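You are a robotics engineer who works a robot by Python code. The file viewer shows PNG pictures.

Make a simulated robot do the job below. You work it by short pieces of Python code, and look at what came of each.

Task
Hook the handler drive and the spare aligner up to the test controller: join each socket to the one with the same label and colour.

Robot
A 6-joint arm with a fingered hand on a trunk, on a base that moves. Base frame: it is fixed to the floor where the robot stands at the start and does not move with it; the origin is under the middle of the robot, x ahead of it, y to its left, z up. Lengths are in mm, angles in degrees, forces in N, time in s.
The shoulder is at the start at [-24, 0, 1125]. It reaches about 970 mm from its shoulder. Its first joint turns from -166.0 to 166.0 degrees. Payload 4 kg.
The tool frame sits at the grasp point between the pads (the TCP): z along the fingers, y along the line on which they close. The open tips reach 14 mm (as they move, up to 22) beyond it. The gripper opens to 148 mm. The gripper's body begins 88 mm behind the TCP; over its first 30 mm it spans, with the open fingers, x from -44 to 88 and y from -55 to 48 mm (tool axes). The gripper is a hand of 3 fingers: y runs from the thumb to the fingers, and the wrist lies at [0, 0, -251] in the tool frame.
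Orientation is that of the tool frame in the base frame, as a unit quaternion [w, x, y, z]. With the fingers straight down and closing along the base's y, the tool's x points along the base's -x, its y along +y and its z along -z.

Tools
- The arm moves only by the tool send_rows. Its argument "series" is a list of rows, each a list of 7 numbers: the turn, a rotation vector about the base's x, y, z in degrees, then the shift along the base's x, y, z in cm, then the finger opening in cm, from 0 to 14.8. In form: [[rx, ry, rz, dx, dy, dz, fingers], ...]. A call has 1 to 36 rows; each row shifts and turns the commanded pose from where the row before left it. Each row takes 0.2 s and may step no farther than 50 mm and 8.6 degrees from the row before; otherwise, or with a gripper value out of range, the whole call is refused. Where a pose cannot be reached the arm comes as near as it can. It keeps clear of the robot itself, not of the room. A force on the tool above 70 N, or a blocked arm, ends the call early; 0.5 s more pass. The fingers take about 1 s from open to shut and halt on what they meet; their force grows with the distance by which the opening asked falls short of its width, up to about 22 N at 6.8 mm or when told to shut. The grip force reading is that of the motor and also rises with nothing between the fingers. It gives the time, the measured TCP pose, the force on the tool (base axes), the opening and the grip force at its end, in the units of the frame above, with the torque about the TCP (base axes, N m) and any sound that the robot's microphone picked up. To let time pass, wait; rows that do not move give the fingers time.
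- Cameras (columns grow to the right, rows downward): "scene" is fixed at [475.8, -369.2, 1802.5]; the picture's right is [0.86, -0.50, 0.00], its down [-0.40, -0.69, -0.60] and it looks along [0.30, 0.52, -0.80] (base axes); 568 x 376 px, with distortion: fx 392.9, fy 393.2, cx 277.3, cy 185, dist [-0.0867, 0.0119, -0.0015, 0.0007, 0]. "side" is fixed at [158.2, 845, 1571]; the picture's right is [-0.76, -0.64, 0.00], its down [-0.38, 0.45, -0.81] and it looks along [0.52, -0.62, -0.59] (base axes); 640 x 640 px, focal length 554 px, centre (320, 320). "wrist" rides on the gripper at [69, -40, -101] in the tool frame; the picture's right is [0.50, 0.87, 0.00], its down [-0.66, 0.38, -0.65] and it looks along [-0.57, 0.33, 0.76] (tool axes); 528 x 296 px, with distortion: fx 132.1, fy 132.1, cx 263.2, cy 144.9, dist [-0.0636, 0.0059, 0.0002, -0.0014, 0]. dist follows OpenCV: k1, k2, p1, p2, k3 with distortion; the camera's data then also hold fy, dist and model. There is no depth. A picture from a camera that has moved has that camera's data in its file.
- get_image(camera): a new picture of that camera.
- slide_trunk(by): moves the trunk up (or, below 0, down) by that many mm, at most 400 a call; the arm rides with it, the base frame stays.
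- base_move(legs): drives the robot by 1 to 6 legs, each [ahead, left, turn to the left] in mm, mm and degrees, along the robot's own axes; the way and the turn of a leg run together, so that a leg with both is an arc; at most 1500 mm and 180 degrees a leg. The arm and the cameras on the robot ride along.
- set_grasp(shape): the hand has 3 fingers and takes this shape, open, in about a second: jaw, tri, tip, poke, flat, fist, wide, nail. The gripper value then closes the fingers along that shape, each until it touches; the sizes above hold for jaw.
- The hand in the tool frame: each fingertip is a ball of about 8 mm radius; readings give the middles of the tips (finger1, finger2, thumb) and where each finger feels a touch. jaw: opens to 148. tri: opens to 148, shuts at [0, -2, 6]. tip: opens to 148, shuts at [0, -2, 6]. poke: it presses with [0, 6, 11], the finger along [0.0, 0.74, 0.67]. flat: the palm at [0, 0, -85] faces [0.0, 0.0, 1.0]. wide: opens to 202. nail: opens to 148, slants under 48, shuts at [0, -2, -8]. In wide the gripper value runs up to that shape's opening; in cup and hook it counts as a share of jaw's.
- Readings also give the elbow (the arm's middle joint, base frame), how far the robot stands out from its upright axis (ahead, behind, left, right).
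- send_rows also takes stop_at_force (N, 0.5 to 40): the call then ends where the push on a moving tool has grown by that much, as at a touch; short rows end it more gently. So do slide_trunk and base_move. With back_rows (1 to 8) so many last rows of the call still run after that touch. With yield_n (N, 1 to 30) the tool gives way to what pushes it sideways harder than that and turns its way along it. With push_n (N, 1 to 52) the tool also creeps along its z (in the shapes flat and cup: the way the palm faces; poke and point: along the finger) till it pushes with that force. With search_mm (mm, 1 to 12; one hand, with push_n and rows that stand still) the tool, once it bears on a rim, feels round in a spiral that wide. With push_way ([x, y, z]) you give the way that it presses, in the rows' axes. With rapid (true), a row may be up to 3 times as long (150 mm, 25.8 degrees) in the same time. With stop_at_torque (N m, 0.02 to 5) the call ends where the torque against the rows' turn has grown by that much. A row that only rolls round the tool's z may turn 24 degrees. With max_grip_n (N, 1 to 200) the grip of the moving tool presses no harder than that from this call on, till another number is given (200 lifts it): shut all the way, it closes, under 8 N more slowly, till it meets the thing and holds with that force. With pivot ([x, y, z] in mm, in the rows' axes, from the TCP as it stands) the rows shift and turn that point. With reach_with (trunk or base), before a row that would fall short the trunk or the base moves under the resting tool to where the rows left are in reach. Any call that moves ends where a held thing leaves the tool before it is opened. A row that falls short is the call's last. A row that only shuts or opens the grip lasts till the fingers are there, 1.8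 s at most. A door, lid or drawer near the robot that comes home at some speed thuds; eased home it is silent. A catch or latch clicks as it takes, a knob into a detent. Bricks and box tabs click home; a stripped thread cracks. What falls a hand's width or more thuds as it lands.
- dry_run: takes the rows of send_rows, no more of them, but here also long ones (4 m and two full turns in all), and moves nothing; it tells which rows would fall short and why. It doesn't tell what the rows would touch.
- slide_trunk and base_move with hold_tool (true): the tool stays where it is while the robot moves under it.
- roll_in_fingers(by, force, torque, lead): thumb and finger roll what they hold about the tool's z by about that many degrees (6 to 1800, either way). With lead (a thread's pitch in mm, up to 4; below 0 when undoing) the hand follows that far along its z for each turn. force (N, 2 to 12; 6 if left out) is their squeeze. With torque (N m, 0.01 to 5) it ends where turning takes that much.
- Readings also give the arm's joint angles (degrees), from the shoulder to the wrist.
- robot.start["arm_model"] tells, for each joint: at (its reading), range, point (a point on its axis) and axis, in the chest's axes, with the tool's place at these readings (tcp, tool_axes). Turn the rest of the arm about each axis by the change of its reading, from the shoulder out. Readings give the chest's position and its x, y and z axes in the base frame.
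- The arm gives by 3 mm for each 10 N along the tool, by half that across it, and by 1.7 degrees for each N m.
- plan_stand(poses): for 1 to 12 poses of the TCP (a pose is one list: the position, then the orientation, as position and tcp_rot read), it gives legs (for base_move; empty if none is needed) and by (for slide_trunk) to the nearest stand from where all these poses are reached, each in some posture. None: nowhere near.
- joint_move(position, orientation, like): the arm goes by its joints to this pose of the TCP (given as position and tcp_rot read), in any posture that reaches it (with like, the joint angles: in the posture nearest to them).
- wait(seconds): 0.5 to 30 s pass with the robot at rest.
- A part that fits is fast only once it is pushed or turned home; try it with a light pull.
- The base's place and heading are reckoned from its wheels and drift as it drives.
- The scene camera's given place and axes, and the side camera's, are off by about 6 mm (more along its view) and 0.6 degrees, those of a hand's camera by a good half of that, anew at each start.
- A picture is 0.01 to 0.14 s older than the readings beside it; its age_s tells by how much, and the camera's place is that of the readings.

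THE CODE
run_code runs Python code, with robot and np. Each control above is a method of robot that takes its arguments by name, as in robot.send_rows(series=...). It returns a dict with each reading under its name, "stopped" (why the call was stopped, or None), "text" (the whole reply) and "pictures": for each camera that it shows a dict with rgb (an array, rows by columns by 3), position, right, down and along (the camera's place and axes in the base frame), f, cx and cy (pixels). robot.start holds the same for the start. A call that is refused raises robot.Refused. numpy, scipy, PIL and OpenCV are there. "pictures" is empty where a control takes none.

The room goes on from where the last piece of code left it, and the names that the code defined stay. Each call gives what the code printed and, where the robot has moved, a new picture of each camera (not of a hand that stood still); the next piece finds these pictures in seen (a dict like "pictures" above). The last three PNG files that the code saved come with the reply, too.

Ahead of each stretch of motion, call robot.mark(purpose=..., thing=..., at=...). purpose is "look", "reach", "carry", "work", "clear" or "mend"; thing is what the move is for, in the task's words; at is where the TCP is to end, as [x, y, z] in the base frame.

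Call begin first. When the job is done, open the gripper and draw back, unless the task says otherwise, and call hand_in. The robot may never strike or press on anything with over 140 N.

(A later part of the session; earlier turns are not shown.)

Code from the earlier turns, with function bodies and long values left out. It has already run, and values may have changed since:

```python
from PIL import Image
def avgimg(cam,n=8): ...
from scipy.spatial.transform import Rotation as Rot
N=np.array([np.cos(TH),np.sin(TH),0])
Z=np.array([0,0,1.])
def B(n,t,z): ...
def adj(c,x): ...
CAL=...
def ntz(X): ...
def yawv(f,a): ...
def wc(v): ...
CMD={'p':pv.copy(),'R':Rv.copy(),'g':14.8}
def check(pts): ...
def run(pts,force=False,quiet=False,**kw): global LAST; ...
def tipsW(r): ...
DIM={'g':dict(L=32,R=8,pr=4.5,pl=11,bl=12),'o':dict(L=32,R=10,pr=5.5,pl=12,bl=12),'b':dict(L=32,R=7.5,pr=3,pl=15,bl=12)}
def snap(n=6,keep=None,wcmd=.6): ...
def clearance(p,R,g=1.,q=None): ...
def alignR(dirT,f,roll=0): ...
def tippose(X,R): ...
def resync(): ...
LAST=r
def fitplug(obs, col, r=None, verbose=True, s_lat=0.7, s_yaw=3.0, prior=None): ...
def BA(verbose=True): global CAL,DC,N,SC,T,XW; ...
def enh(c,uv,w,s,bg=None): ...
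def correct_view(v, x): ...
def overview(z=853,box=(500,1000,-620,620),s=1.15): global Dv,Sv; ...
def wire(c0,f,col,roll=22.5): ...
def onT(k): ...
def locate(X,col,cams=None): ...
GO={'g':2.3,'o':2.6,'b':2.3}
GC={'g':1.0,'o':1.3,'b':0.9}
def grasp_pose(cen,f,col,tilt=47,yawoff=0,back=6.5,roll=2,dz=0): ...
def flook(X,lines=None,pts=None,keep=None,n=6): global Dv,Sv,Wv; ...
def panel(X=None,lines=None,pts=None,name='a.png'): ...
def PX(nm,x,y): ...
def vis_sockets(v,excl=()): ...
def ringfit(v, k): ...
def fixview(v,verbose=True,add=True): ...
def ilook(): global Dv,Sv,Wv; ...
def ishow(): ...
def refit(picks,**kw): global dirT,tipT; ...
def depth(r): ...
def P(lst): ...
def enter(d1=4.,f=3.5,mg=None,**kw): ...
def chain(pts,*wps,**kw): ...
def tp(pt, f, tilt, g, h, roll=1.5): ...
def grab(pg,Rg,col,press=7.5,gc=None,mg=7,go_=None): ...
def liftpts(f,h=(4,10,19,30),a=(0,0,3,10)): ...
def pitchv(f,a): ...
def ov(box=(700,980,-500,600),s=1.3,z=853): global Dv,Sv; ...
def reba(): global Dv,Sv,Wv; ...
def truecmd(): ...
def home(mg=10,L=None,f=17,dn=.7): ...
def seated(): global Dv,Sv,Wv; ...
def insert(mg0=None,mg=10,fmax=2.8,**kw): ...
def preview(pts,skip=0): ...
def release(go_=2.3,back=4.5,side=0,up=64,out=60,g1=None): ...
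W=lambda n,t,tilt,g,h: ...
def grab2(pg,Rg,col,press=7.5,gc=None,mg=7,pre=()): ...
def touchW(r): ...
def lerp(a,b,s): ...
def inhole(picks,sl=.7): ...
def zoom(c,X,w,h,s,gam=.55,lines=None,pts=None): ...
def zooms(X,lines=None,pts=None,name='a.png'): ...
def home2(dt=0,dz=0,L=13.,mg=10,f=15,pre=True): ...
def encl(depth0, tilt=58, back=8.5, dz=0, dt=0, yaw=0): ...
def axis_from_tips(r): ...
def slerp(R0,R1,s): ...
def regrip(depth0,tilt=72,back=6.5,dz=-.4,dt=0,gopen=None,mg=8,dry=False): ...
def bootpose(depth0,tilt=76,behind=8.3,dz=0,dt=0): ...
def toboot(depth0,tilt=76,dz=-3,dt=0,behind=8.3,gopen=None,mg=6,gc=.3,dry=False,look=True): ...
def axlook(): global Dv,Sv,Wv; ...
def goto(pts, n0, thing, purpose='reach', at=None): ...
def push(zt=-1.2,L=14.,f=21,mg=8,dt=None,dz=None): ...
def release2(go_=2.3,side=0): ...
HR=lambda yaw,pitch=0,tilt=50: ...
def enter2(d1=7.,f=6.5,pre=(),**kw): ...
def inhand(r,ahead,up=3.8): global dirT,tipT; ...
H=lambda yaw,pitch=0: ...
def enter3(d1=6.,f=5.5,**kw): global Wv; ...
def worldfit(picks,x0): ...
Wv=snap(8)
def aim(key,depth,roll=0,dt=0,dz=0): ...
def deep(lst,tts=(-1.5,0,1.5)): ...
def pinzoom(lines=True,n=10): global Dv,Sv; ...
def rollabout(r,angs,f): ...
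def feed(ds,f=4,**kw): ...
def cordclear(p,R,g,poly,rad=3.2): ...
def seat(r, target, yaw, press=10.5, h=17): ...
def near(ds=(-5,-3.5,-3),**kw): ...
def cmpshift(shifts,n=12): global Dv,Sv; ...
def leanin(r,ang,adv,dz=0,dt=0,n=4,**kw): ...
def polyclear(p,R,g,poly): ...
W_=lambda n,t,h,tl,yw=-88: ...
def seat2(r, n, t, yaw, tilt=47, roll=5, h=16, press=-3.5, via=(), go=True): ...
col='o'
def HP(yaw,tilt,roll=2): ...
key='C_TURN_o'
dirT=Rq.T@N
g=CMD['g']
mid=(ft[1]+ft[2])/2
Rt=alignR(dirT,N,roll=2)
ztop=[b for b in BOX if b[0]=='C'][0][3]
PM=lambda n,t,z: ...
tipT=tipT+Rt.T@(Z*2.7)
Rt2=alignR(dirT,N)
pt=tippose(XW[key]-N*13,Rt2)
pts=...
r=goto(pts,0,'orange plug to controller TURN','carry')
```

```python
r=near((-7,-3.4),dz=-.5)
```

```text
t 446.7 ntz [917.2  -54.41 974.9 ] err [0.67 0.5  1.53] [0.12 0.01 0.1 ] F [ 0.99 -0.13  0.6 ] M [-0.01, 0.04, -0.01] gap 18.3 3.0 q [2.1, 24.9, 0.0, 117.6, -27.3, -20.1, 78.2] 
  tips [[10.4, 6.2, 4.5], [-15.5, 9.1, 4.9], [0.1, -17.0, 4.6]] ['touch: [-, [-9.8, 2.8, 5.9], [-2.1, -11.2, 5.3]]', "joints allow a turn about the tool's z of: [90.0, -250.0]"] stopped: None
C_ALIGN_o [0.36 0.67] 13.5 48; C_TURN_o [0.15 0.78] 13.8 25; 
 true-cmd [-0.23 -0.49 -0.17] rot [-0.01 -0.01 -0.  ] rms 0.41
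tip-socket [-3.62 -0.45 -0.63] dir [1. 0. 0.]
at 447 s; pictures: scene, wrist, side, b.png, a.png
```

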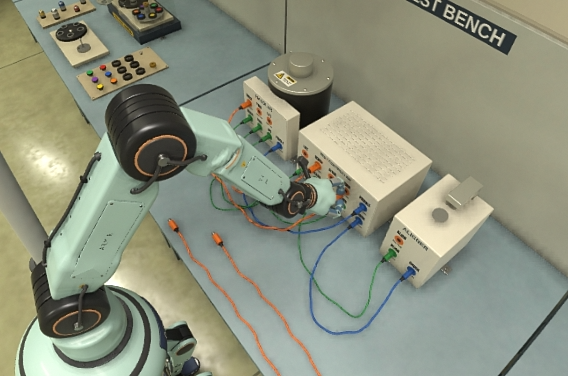

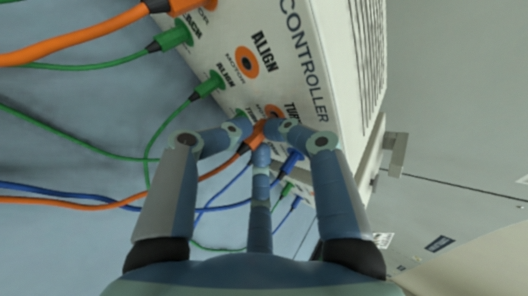

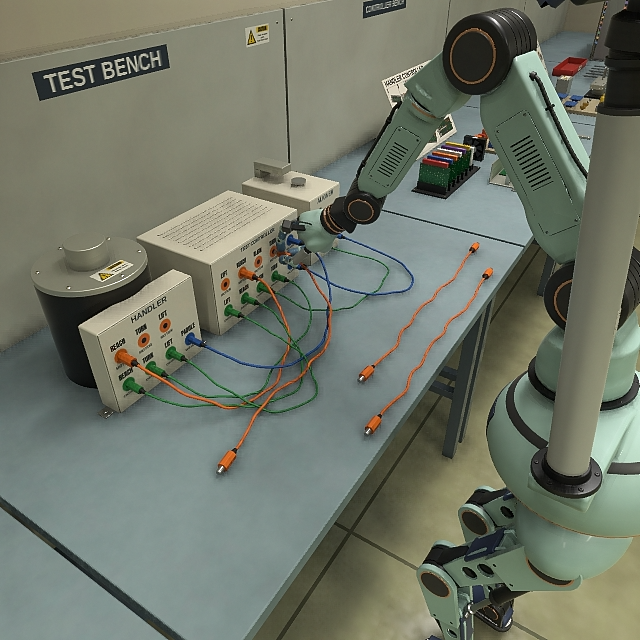

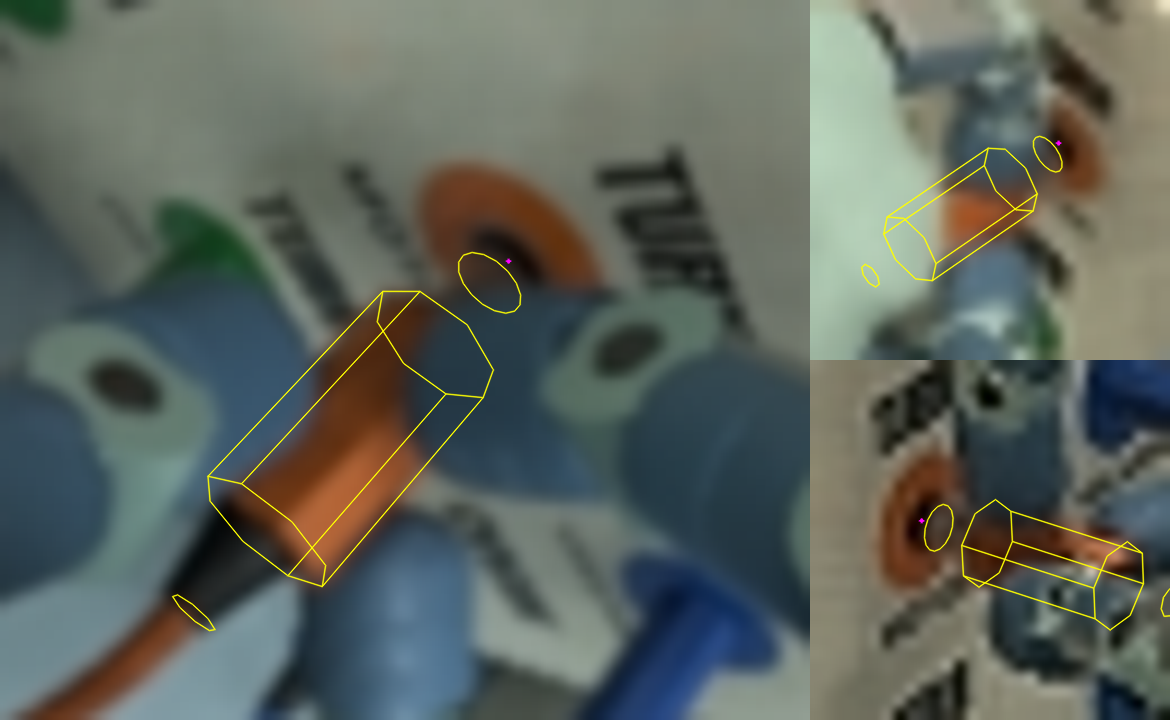

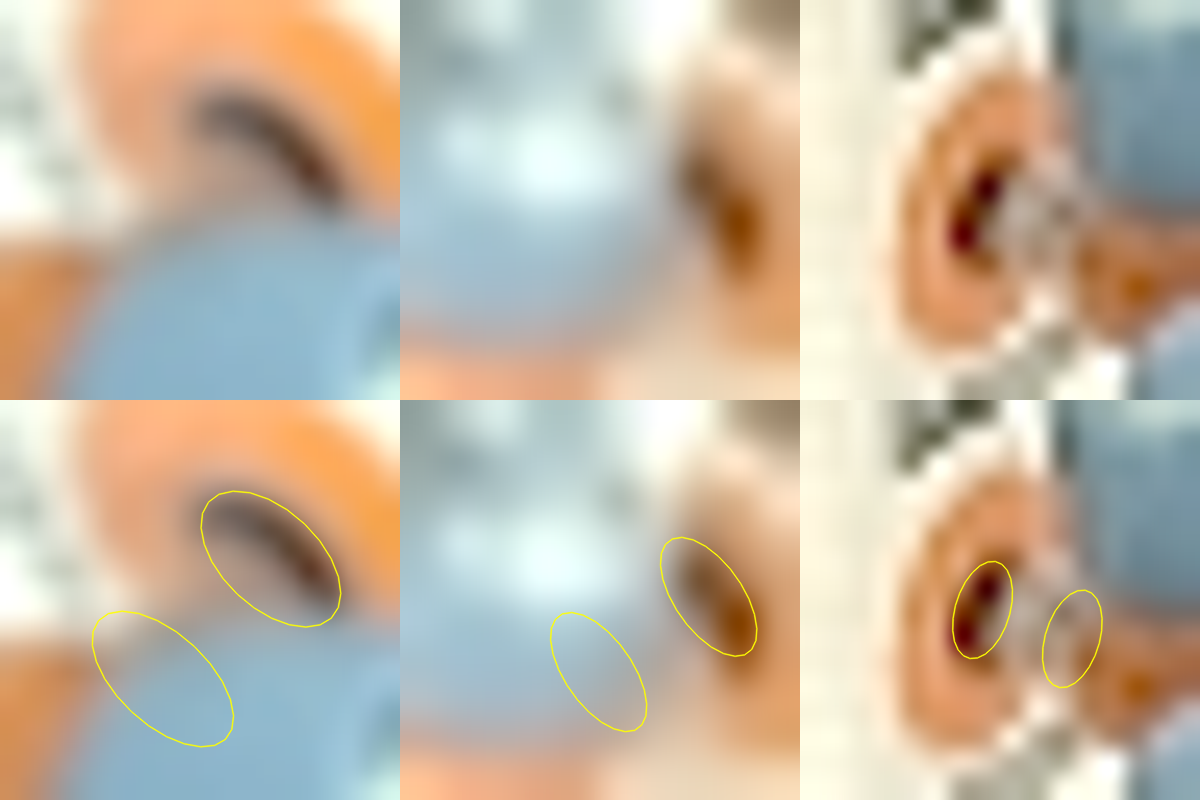

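```python
r=feed((-2.4,-.8,.8,2.4,4,5.4,6.8,6.8),f=6,dz=-.3)
```

```text
t 448.6 ntz [925.11 -54.85 977.4 ] err [-1.62  0.05  3.83] [-0.29  0.11  0.04] F [-3.45 -0.15  0.1 ] M [0.01, -0.02, 0.03] gap 18.7 6.7 q [1.7, 25.4, 0.0, 115.7, -27.8, -18.4, 78.9] 
  tips [[6.4, 4.3, 1.8], [-13.9, 7.7, 5.1], [-0.1, -15.5, 5.2]] ['touch: [[5.7, 0.5, 10.9], [-11.2, 3.3, 5.4], [-3.0, -10.8, 5.4]]', "joints allow a turn about the tool's z of: [90.0, -250.0]"] stopped: None

 true-cmd [-0.96 -0.42  0.43] rot [-0.02 -0.01 -0.01] rms 0.09
hand says [ 5.82 -0.39  0.07]
at 449 s; pictures: scene, wrist, side, a.png
```

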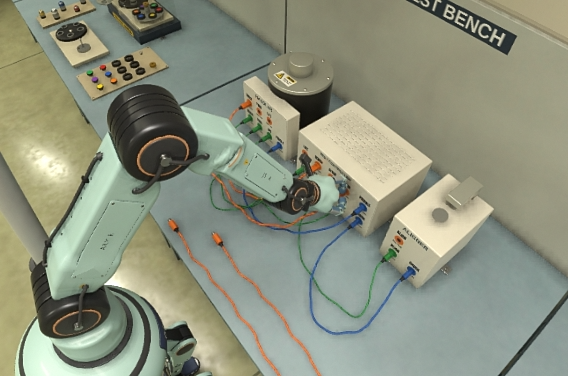

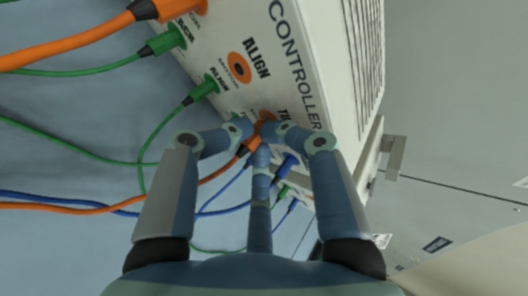

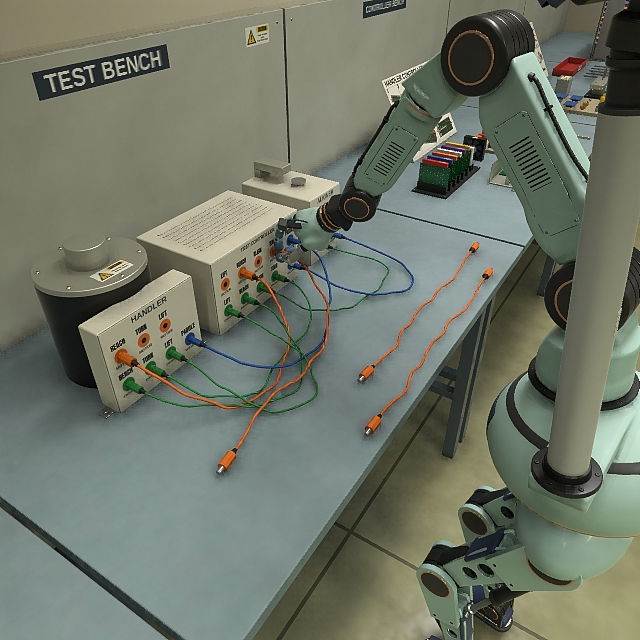

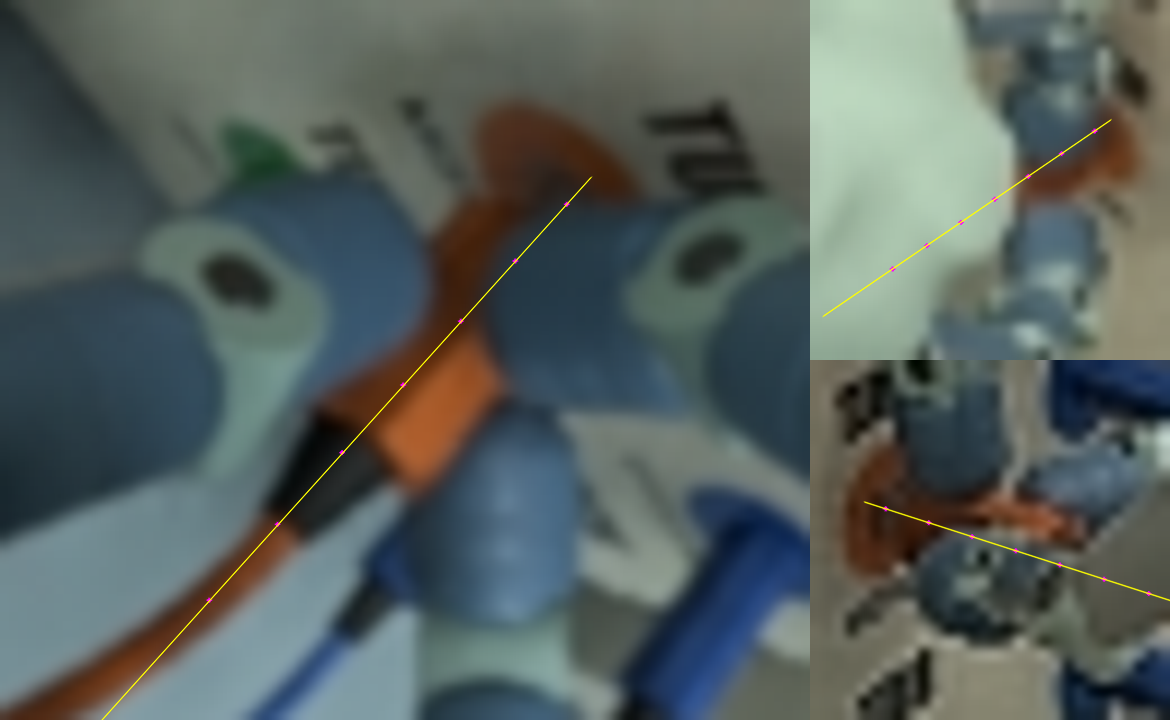

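```python
deep([('W',52.7,285,524,.3),('W',41.2,355,447,.5)])
print(ntz(Wv['p']+np.array(LAST['fingertips'])@Wv['R'].T-XW[key]))
```

```text
rear t -1.5 depth 3.4 rear z -1.3 [-0.2  0.5  0.3 -0.9]
rear t 0 depth 2.8 rear z 1.2 [-0.3  0.5  0.4 -1. ]
rear t 1.5 depth 2.1 rear z 3.7 [-0.3  0.6  0.5 -1.1]
[[-20.07  -0.68  16.49]
 [-27.59 -14.16   2.48]
 [-28.47  12.81   2.59]]
at 449 s; pictures: none, as the robot has not moved
```

```python
Wv=fixview(snap(10)); Sv=adj(avgimg('scene',10)[0],CAL['S']); Dv=adj(avgimg('side',10)[0],CAL['D'])
L_=DIM[col]['L']/2+DIM[col]['pl']
X=XW[key]-N*20
rows=[np.hstack([zoom(c,X,w,w,s,gam=.7,lines=l) for c,w,s in((wc(Wv),50,9),(Sv,25,18),(Dv,30,15))]) for l in (None,wire(XW[key]+N*(3-L_),N,col),wire(XW[key]+N*(5.5-L_),N,col))]
Image.fromarray(np.vstack(rows)).save('a.png'); print(DIM)
```

```text
C_ALIGN_o [0.3  1.02] 13.3 48; 
 true-cmd [-0.97 -0.43  0.42] rot [-0.02 -0.01 -0.01] rms 0.1
{'g': {'L': 28.5, 'R': 7, 'pr': 3.5, 'pl': 10, 'bl': 12}, 'o': {'L': 30, 'R': 8.4, 'pr': 4.5, 'pl': 11.2, 'bl': 11.5}, 'b': {'L': 29.5, 'R': 6.5, 'pr': 3, 'pl': 13, 'bl': 11.5}}
at 449 s; pictures: a.png
```

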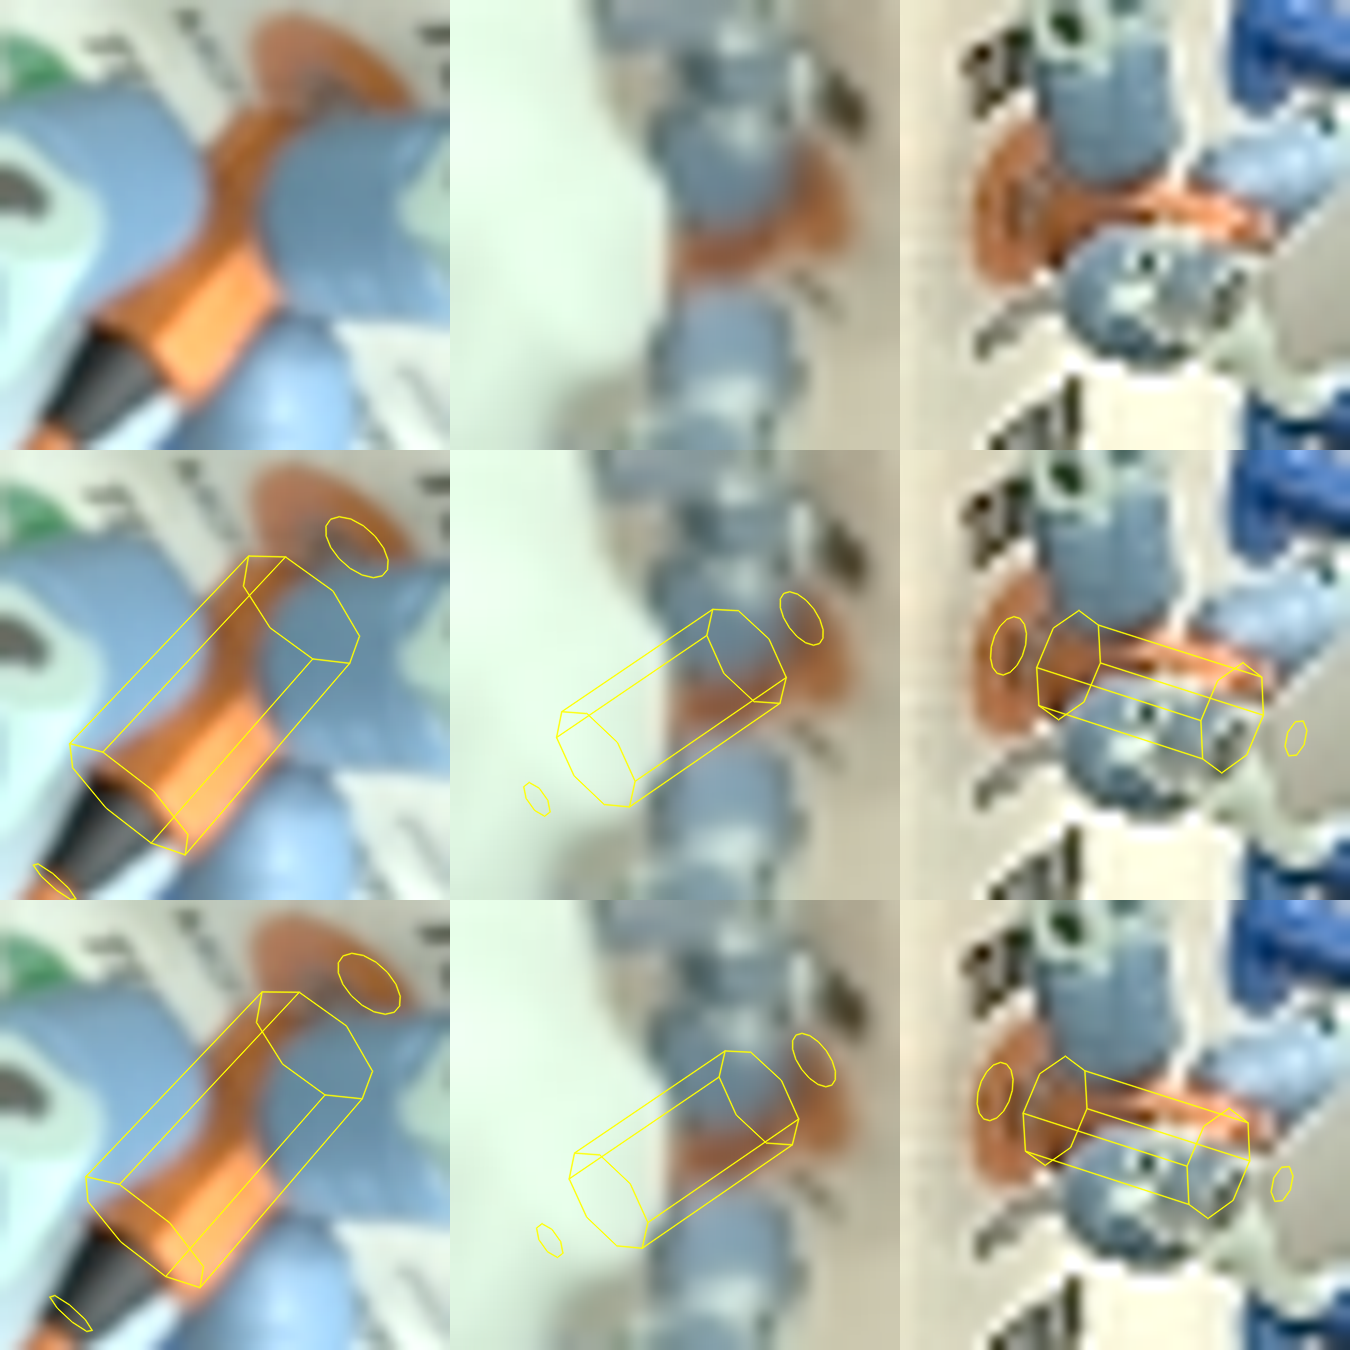

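```python
r=feed((6,6.6,7.8,9,9),f=6,dz=-1.6)
print(ntz(Wv['p']+np.array(LAST['fingertips'])@Wv['R'].T-XW[key]))
```

```text
t 449.8 ntz [927.02 -54.2  974.  ] err [-1.92  0.71  1.73] [ 0.04 -0.31 -0.04] F [-4.61 -1.31  2.5 ] M [-0.03, -0.04, -0.02] gap 18.9 7.1 q [1.8, 25.9, 0.0, 115.4, -27.9, -19.1, 79.1] 
  tips [[6.4, 4.3, 1.8], [-13.9, 7.7, 5.1], [-0.1, -15.5, 5.2]] ['touch: [[4.7, 1.3, 11.2], [-10.9, 3.4, 5.6], [-2.9, -10.8, 5.7]]', "joints allow a turn about the tool's z of: [90.0, -250.0]"] stopped: None

 true-cmd [-0.98 -0.31  0.98] rot [-0. -0. -0.] rms 0.03
hand says [ 8.06 -0.22 -0.51]
[[-17.92  -0.6   15.78]
 [-25.37 -14.     1.65]
 [-26.25  12.98   1.91]]
at 450 s; pictures: scene, wrist, side, a.png
```

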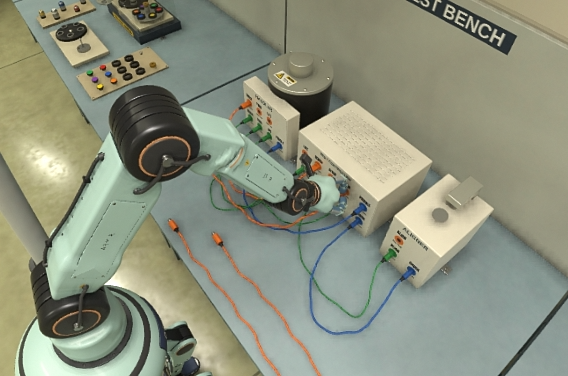

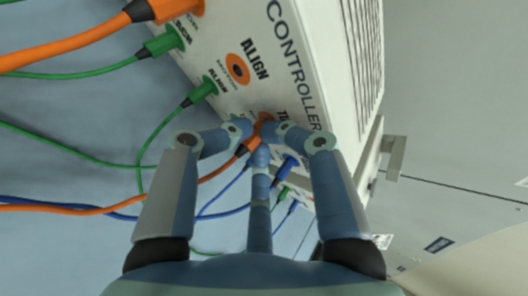

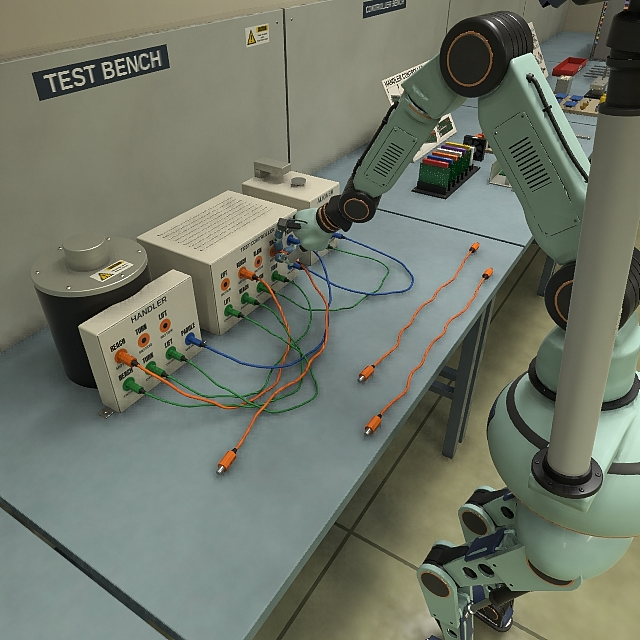

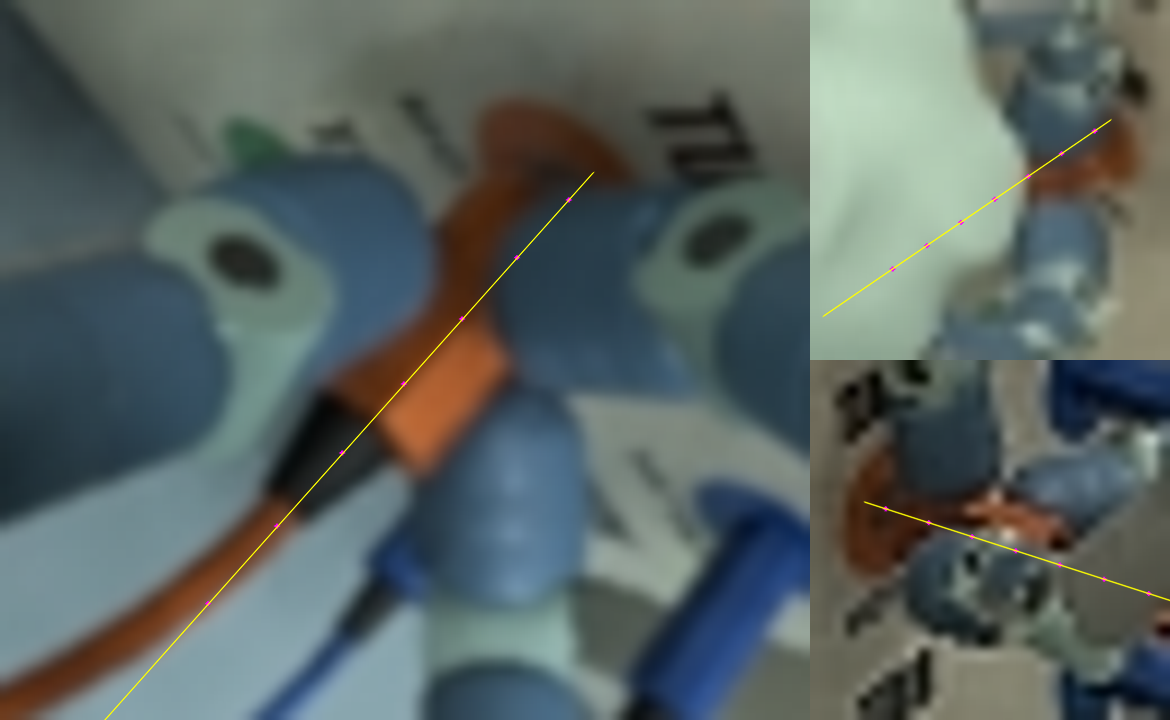

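```python
deep([('W',52.7,288,506,.3),('W',41.2,362,429,.5)])
r=toboot(5.0,dz=-2.3,dt=.3,behind=9,mg=5.5,gc=.5)
```

```text
rear t -1.5 depth 5.4 rear z -3.2 [-0.   0.3 -0.1 -0.7]
rear t 0 depth 4.9 rear z -0.7 [-0.1  0.4  0.  -0.8]
rear t 1.5 depth 4.3 rear z 1.8 [-0.1  0.5  0.1 -1. ]
shift [-24.2    0.65 -11.34]
True 12.95826863975347 [  2.  38. 128. -10. -70.  61.] ((27.7, 'C', 5), (86.6, 11))
t 452.5 ntz [902.14 -53.92 963.4 ] err [-1.62  0.64  1.48] [-0.12 -0.04 -0.05] F [-0.74  0.5  -0.3 ] M [-0.03, -0.03, -0.02] gap 13.5 4.2 q [2.2, 37.5, 0.0, 128.3, -9.8, -69.6, 61.4] 
  tips [[11.7, 6.7, 4.1], [-10.5, 5.9, 5.0], [0.5, -10.6, 4.8]] ['mean force: [-0.32, -0.32, 0.24]', 'touch: [[8.1, 3.5, 8.7], [-5.3, 1.9, 4.8], [-1.5, -5.4, 5.1]]', "joints allow a turn about the tool's z of: [110.0, -230.0]"] stopped: None
[[912.7, -52.9, 969.8], [905.9, -58.2, 958.7], [906.1, -50.0, 958.3]]

 true-cmd [-0.35  0.36  0.05] rot [-0.02 -0.02 -0.01] rms 0.19
tips [[-41.7, 0.7, 12.0], [-45.5, -9.7, -7.3], [-45.4, 10.1, -6.0]] circumcentre t,z [-0.2  0.1] radius 12.0
at 453 s; pictures: scene, wrist, side, a.png
```

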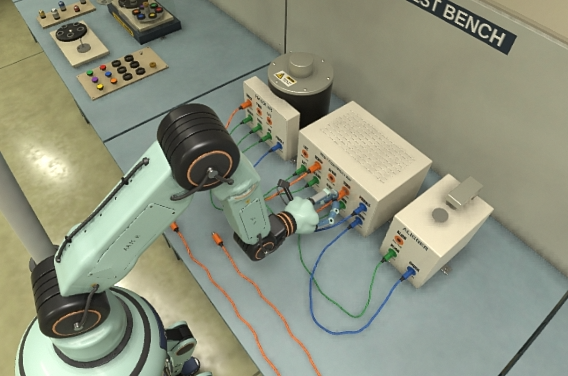

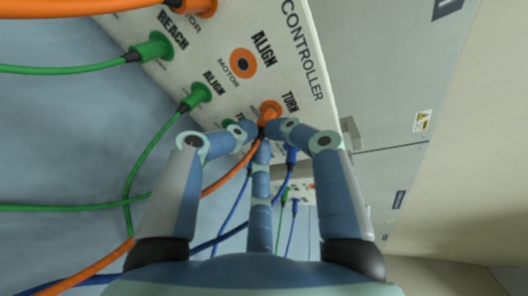

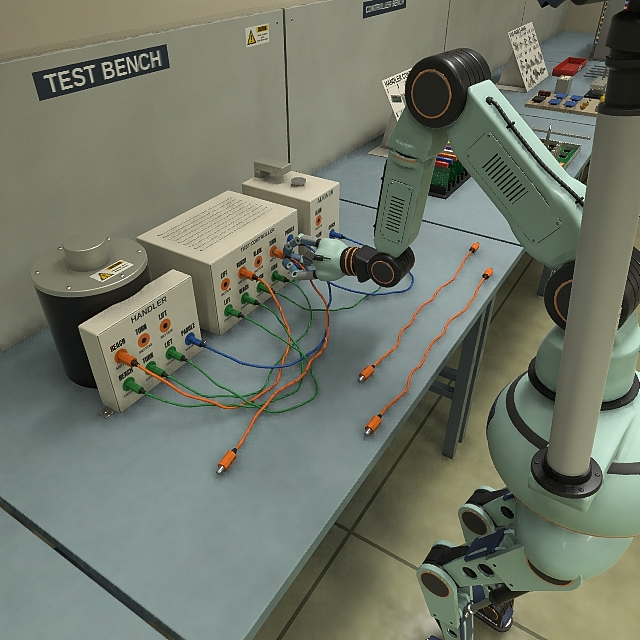

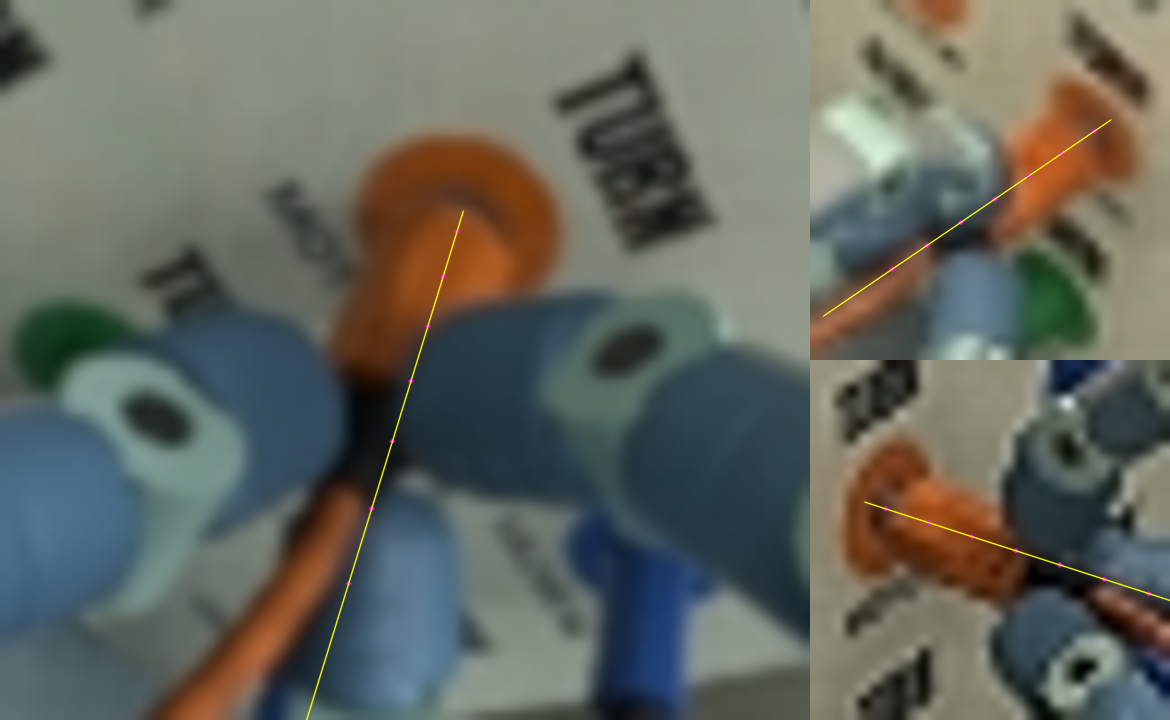

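```python
r=push(dt=0,dz=2.6,L=16.5,f=25)
```

```text
correct 0 2.6
t 454.7 ntz [910.91 -53.98 968.3 ] err [-9.35  0.59  3.78] [ 0.05 -0.18 -0.02] F [-19.66   0.08   3.6 ] M [0.01, -0.07, -0.05] gap 11.4 8.3 q [2.0, 37.4, 0.0, 126.7, -9.7, -67.9, 61.6] 
  tips [[8.6, 5.1, 2.6], [-10.2, 5.2, 5.8], [0.5, -10.6, 4.8]] ['touch: [[7.0, 3.6, 10.0], [-5.8, 2.7, 7.8], [-0.7, -4.7, 5.6]]', "joints allow a turn about the tool's z of: [110.0, -230.0]", 'heard: snap'] stopped: None
depth [-7.28 -0.45 10.88] tips [[-36.5, 0.8, 15.3], [-37.3, -8.7, -1.2], [-37.9, 10.3, 0.4]]

 true-cmd [-4.92 -0.24 -0.74] rot [-0.04 -0.04 -0.03] rms 0.29
tips [[-32.1, -0.1, 10.8], [-32.9, -9.5, -5.7], [-33.5, 9.5, -4.2]] circumcentre t,z [-0.4  0. ] radius 10.8
SNAP 15
at 455 s; pictures: scene, wrist, side, a.png
```

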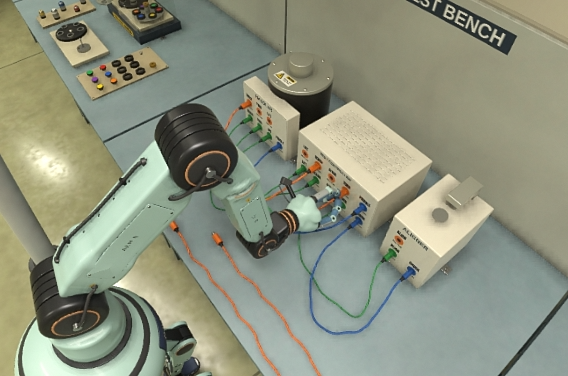

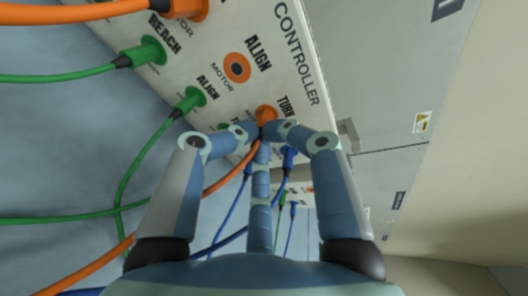

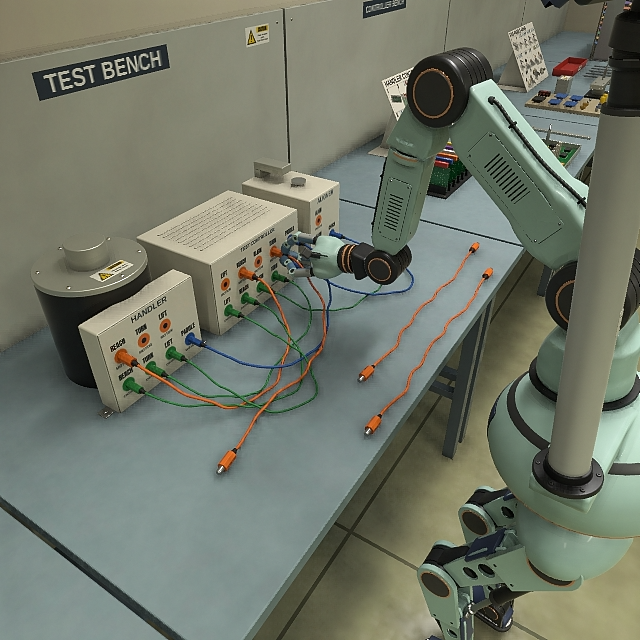

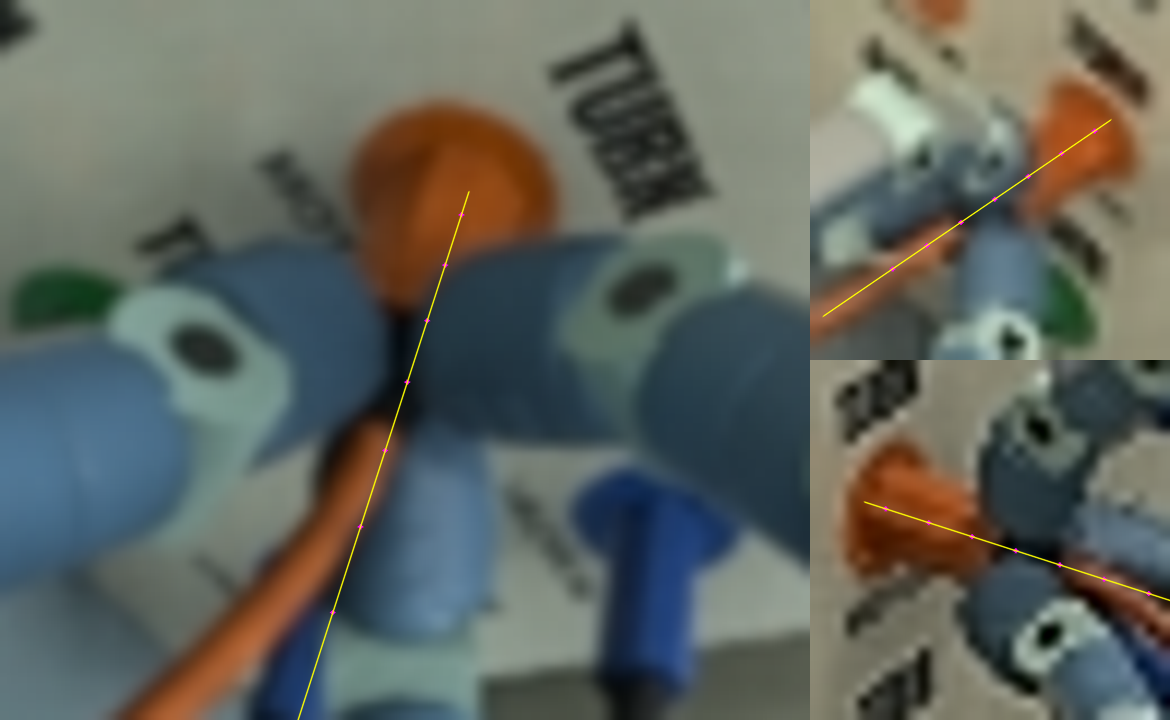

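```python
ov((600,980,-150,520),s=1.6)
X=locate(B(710,410,857),'o',cams=(Dv,))
panel(X,name='b.png')
```

```text
[716.16 395.95 858.  ] 
at 455 s; pictures: c.png, b.png
```

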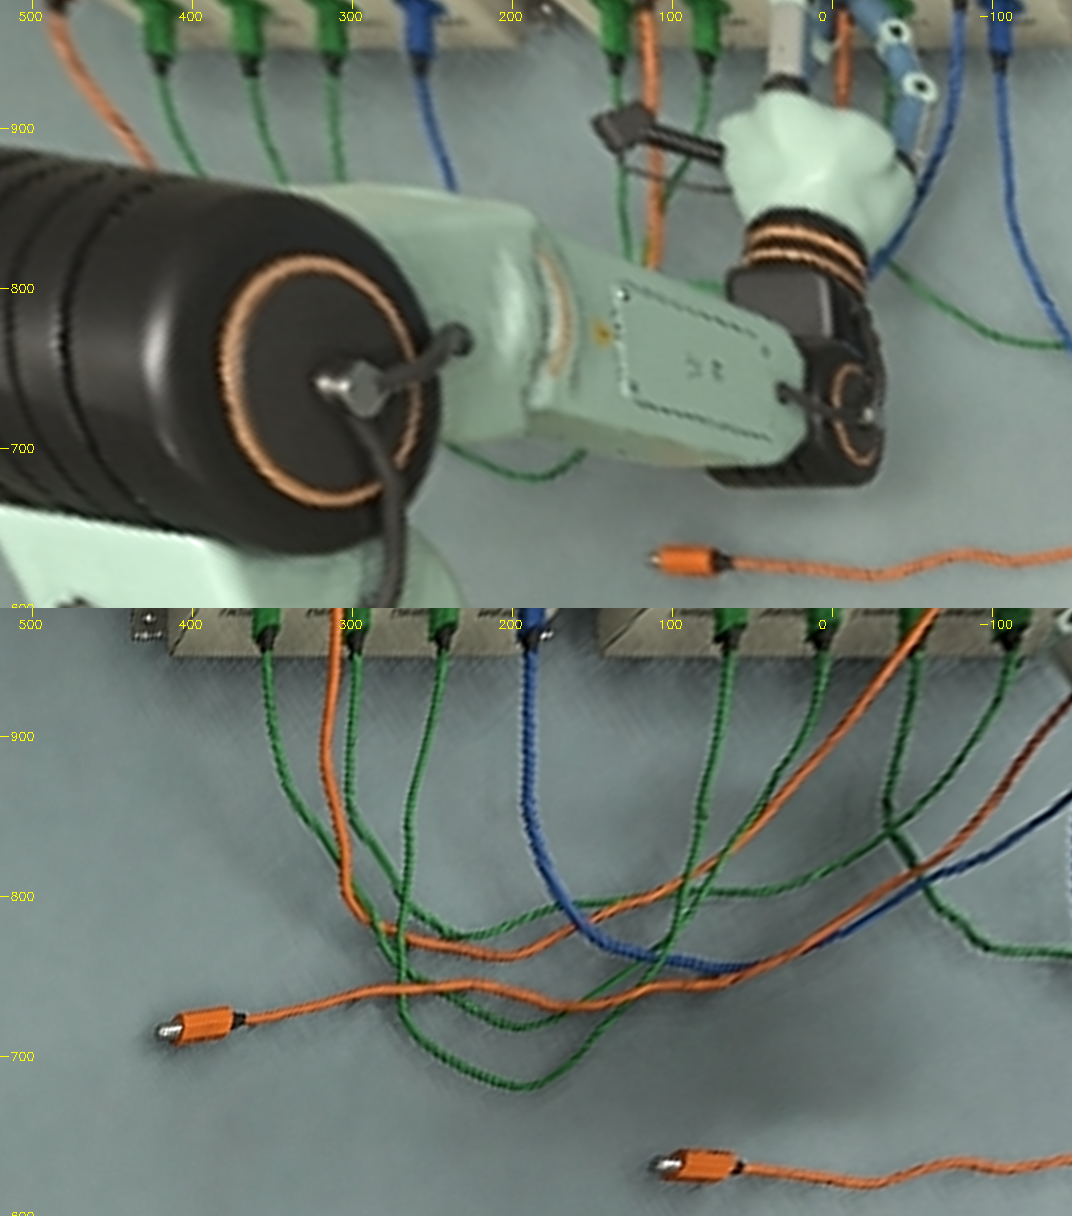

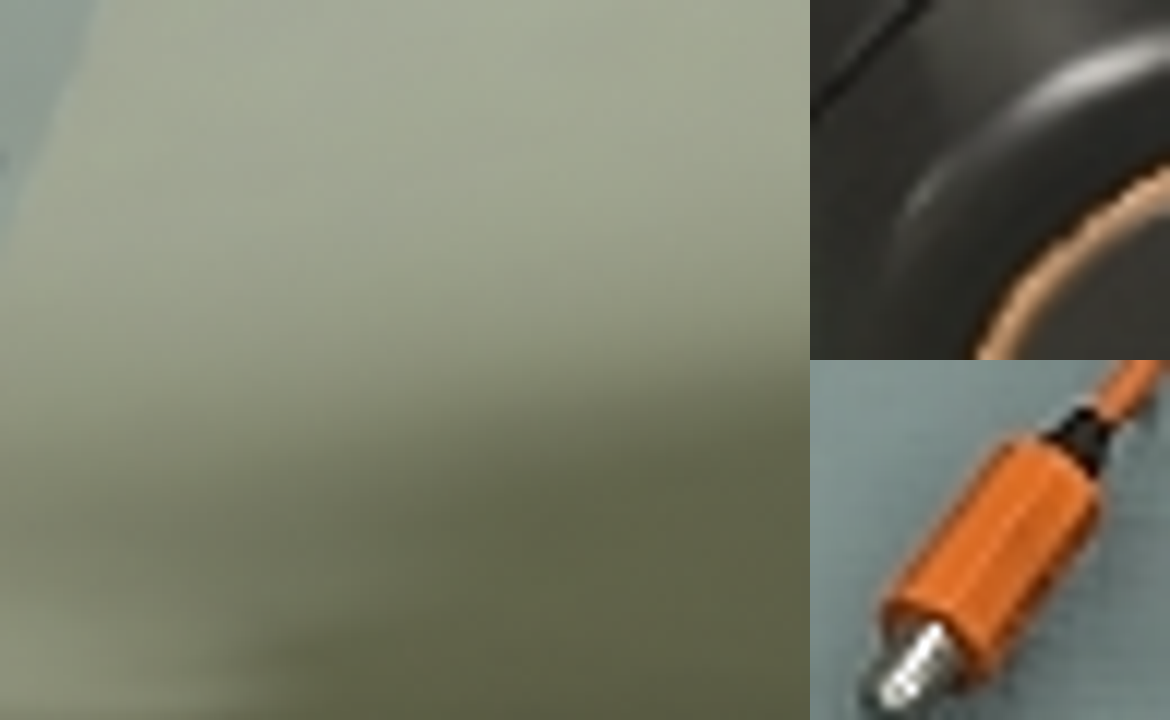

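```python
def arch(Sp,Dp,z0=853):
    Dp=np.array(Dp,float); Dd=np.vstack([a+(b-a)*s for a,b in zip(Dp[:-1],Dp[1:]) for s in np.linspace(0,1,60)]); out=[]
    cs,cd=ntz(Sv['position']),ntz(Dv['position'])
    for n_,t_ in Sp:
        zs=np.arange(850,975,.5); X=cs+(np.array([n_,t_,z0])-cs)*((zs-cs[2])/(z0-cs[2]))[:,None]
        Y=cd+(X-cd)*((z0-cd[2])/(X[:,2]-cd[2]))[:,None]
        d=np.linalg.norm(Y[:,None,:2]-Dd[None],axis=2).min(1); i=d.argmin(); out.append(np.r_[X[i].round(0),3.5])
    return np.array(out)
AR=arch([(974,484),(949,476),(917.5,457.5),(877,426)],[(1100,295),(980,310.6),(885,315.6),(804,304),(785,292)]); print(AR)
AR=np.vstack([[910,382,962,4],AR,[790,297,856,3.5]])
cen=X.copy(); fp=yawv(N,98); panel(cen,lines=wire(cen,fp,'o'),name='b.png')
pg,Rg=grasp_pose(cen,fp,'o',tilt=46,back=6,roll=4.5)
print(polyclear(pg,Rg,2.6,AR), ntz(pg), GO, GC)
pts=release2(2.3); n0=len(pts)
pts=chain(pts,(B(860,-20,1035),HR(12,0,66),2.6),(B(790,150,1020),HR(50,0,58),2.6),(B(735,320,950),HR(88,0,50),2.6),(pg+Z*40-fp*8,Rg,2.6),(pg+Z*19,Rg,2.6),step=42,astep=7.5); preview(pts)
ok,Q,dq=check(pts); print(Q.round(0)); print([polyclear(*p_,AR)[0] for p_ in pts])
```

```text
[[912.  381.  960.    3.5]
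 [894.  380.  954.    3.5]
 [872.  374.  942.    3.5]
 [844.  363.  922.    3.5]]
(33.5, 12) [717.58 391.45 870.98] {'g': 2.3, 'o': 2.6, 'b': 2.3} {'g': 1.0, 'o': 1.3, 'b': 0.9}
rows 24 ok True dq 9 qmin [ -31.   16.  103. -111.  -68.   62.] qmax [  5.  42. 135. -10. -45. 109.] box (21.7, 'C', 5) end ((131.5, 'H', 4), (17.7, 9)) table (17.7, 9)
[[   2.   37.  127.  -10.  -68.   62.]
 [   2.   37.  127.  -10.  -68.   62.]
 [   2.   36.  128.  -10.  -68.   62.]
 [   3.   33.  130.  -10.  -67.   62.]
 [   3.   29.  133.  -11.  -65.   63.]
 [   3.   27.  133.  -13.  -63.   63.]
 [   4.   23.  134.  -21.  -56.   67.]
 [   5.   19.  134.  -30.  -50.   72.]
 [   5.   17.  135.  -37.  -48.   75.]
 [   4.   17.  135.  -44.  -48.   77.]
 [   3.   16.  135.  -51.  -47.   79.]
 [   1.   16.  134.  -57.  -47.   82.]
 [  -1.   16.  134.  -63.  -46.   84.]
 [  -3.   16.  132.  -69.  -46.   87.]
 [  -6.   17.  131.  -74.  -46.   89.]
 [  -8.   19.  129.  -78.  -46.   89.]
 [ -11.   22.  126.  -83.  -46.   91.]
 [ -15.   24.  124.  -88.  -45.   92.]
 [ -18.   27.  120.  -93.  -45.   95.]
 [ -21.   29.  116.  -98.  -45.   98.]
 [ -25.   33.  112. -103.  -45.  102.]
 [ -28.   36.  107. -109.  -45.  107.]
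 [ -31.   40.  103. -111.  -45.  109.]
 [ -31.   42.  103. -110.  -45.  108.]]
[303.7, 303.5, 306.1, 315.5, 326.1, 324.1, 319.5, 315.5, 300.6, 280.9, 258.7, 238.1, 217.5, 196.8, 173.9, 150.4, 129.5, 105.0, 84.3, 71.1, 55.8, 43.5, 38.0, 37.7]
at 455 s; pictures: b.png
```

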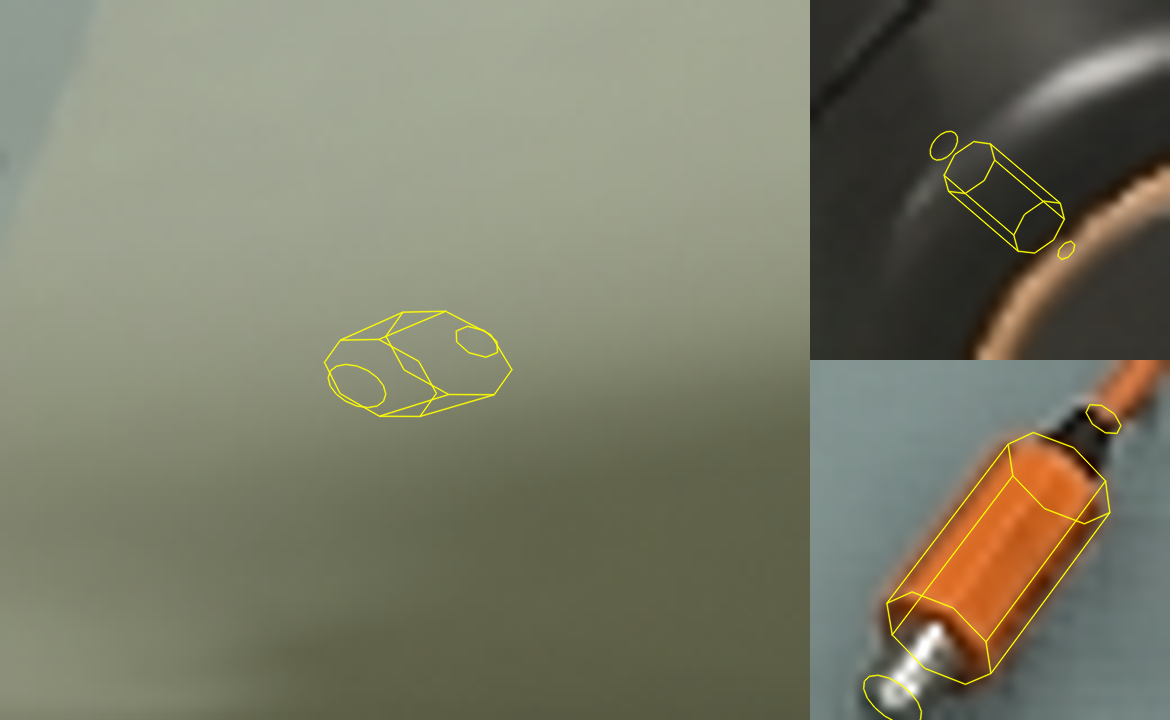

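```python
run(pts[:n0+1],quiet=True); r=goto(pts[n0+1:],0,'free plug of the orange TURN lead',at=pg)
flook(cen,lines=wire(cen,fp,col))
```

```text
t 460.3 ntz [718.81 392.44 891.8 ] err [1.22 0.99 1.82] [ 0.   -0.24  0.05] F [-0.58  0.18 -0.4 ] M [-0.01, -0.06, 0.01] gap 23.8 0.2 q [-31.3, 41.4, 0.0, 102.9, -109.6, -44.2, 107.9] 
  tips [[18.9, 9.7, 6.0], [-17.3, 10.6, 5.6], [-0.7, -20.4, 5.5]] ["joints allow a turn about the tool's z of: [60.0, -280.0]"] stopped: None
at 460 s; pictures: scene, wrist, side, a.png
```

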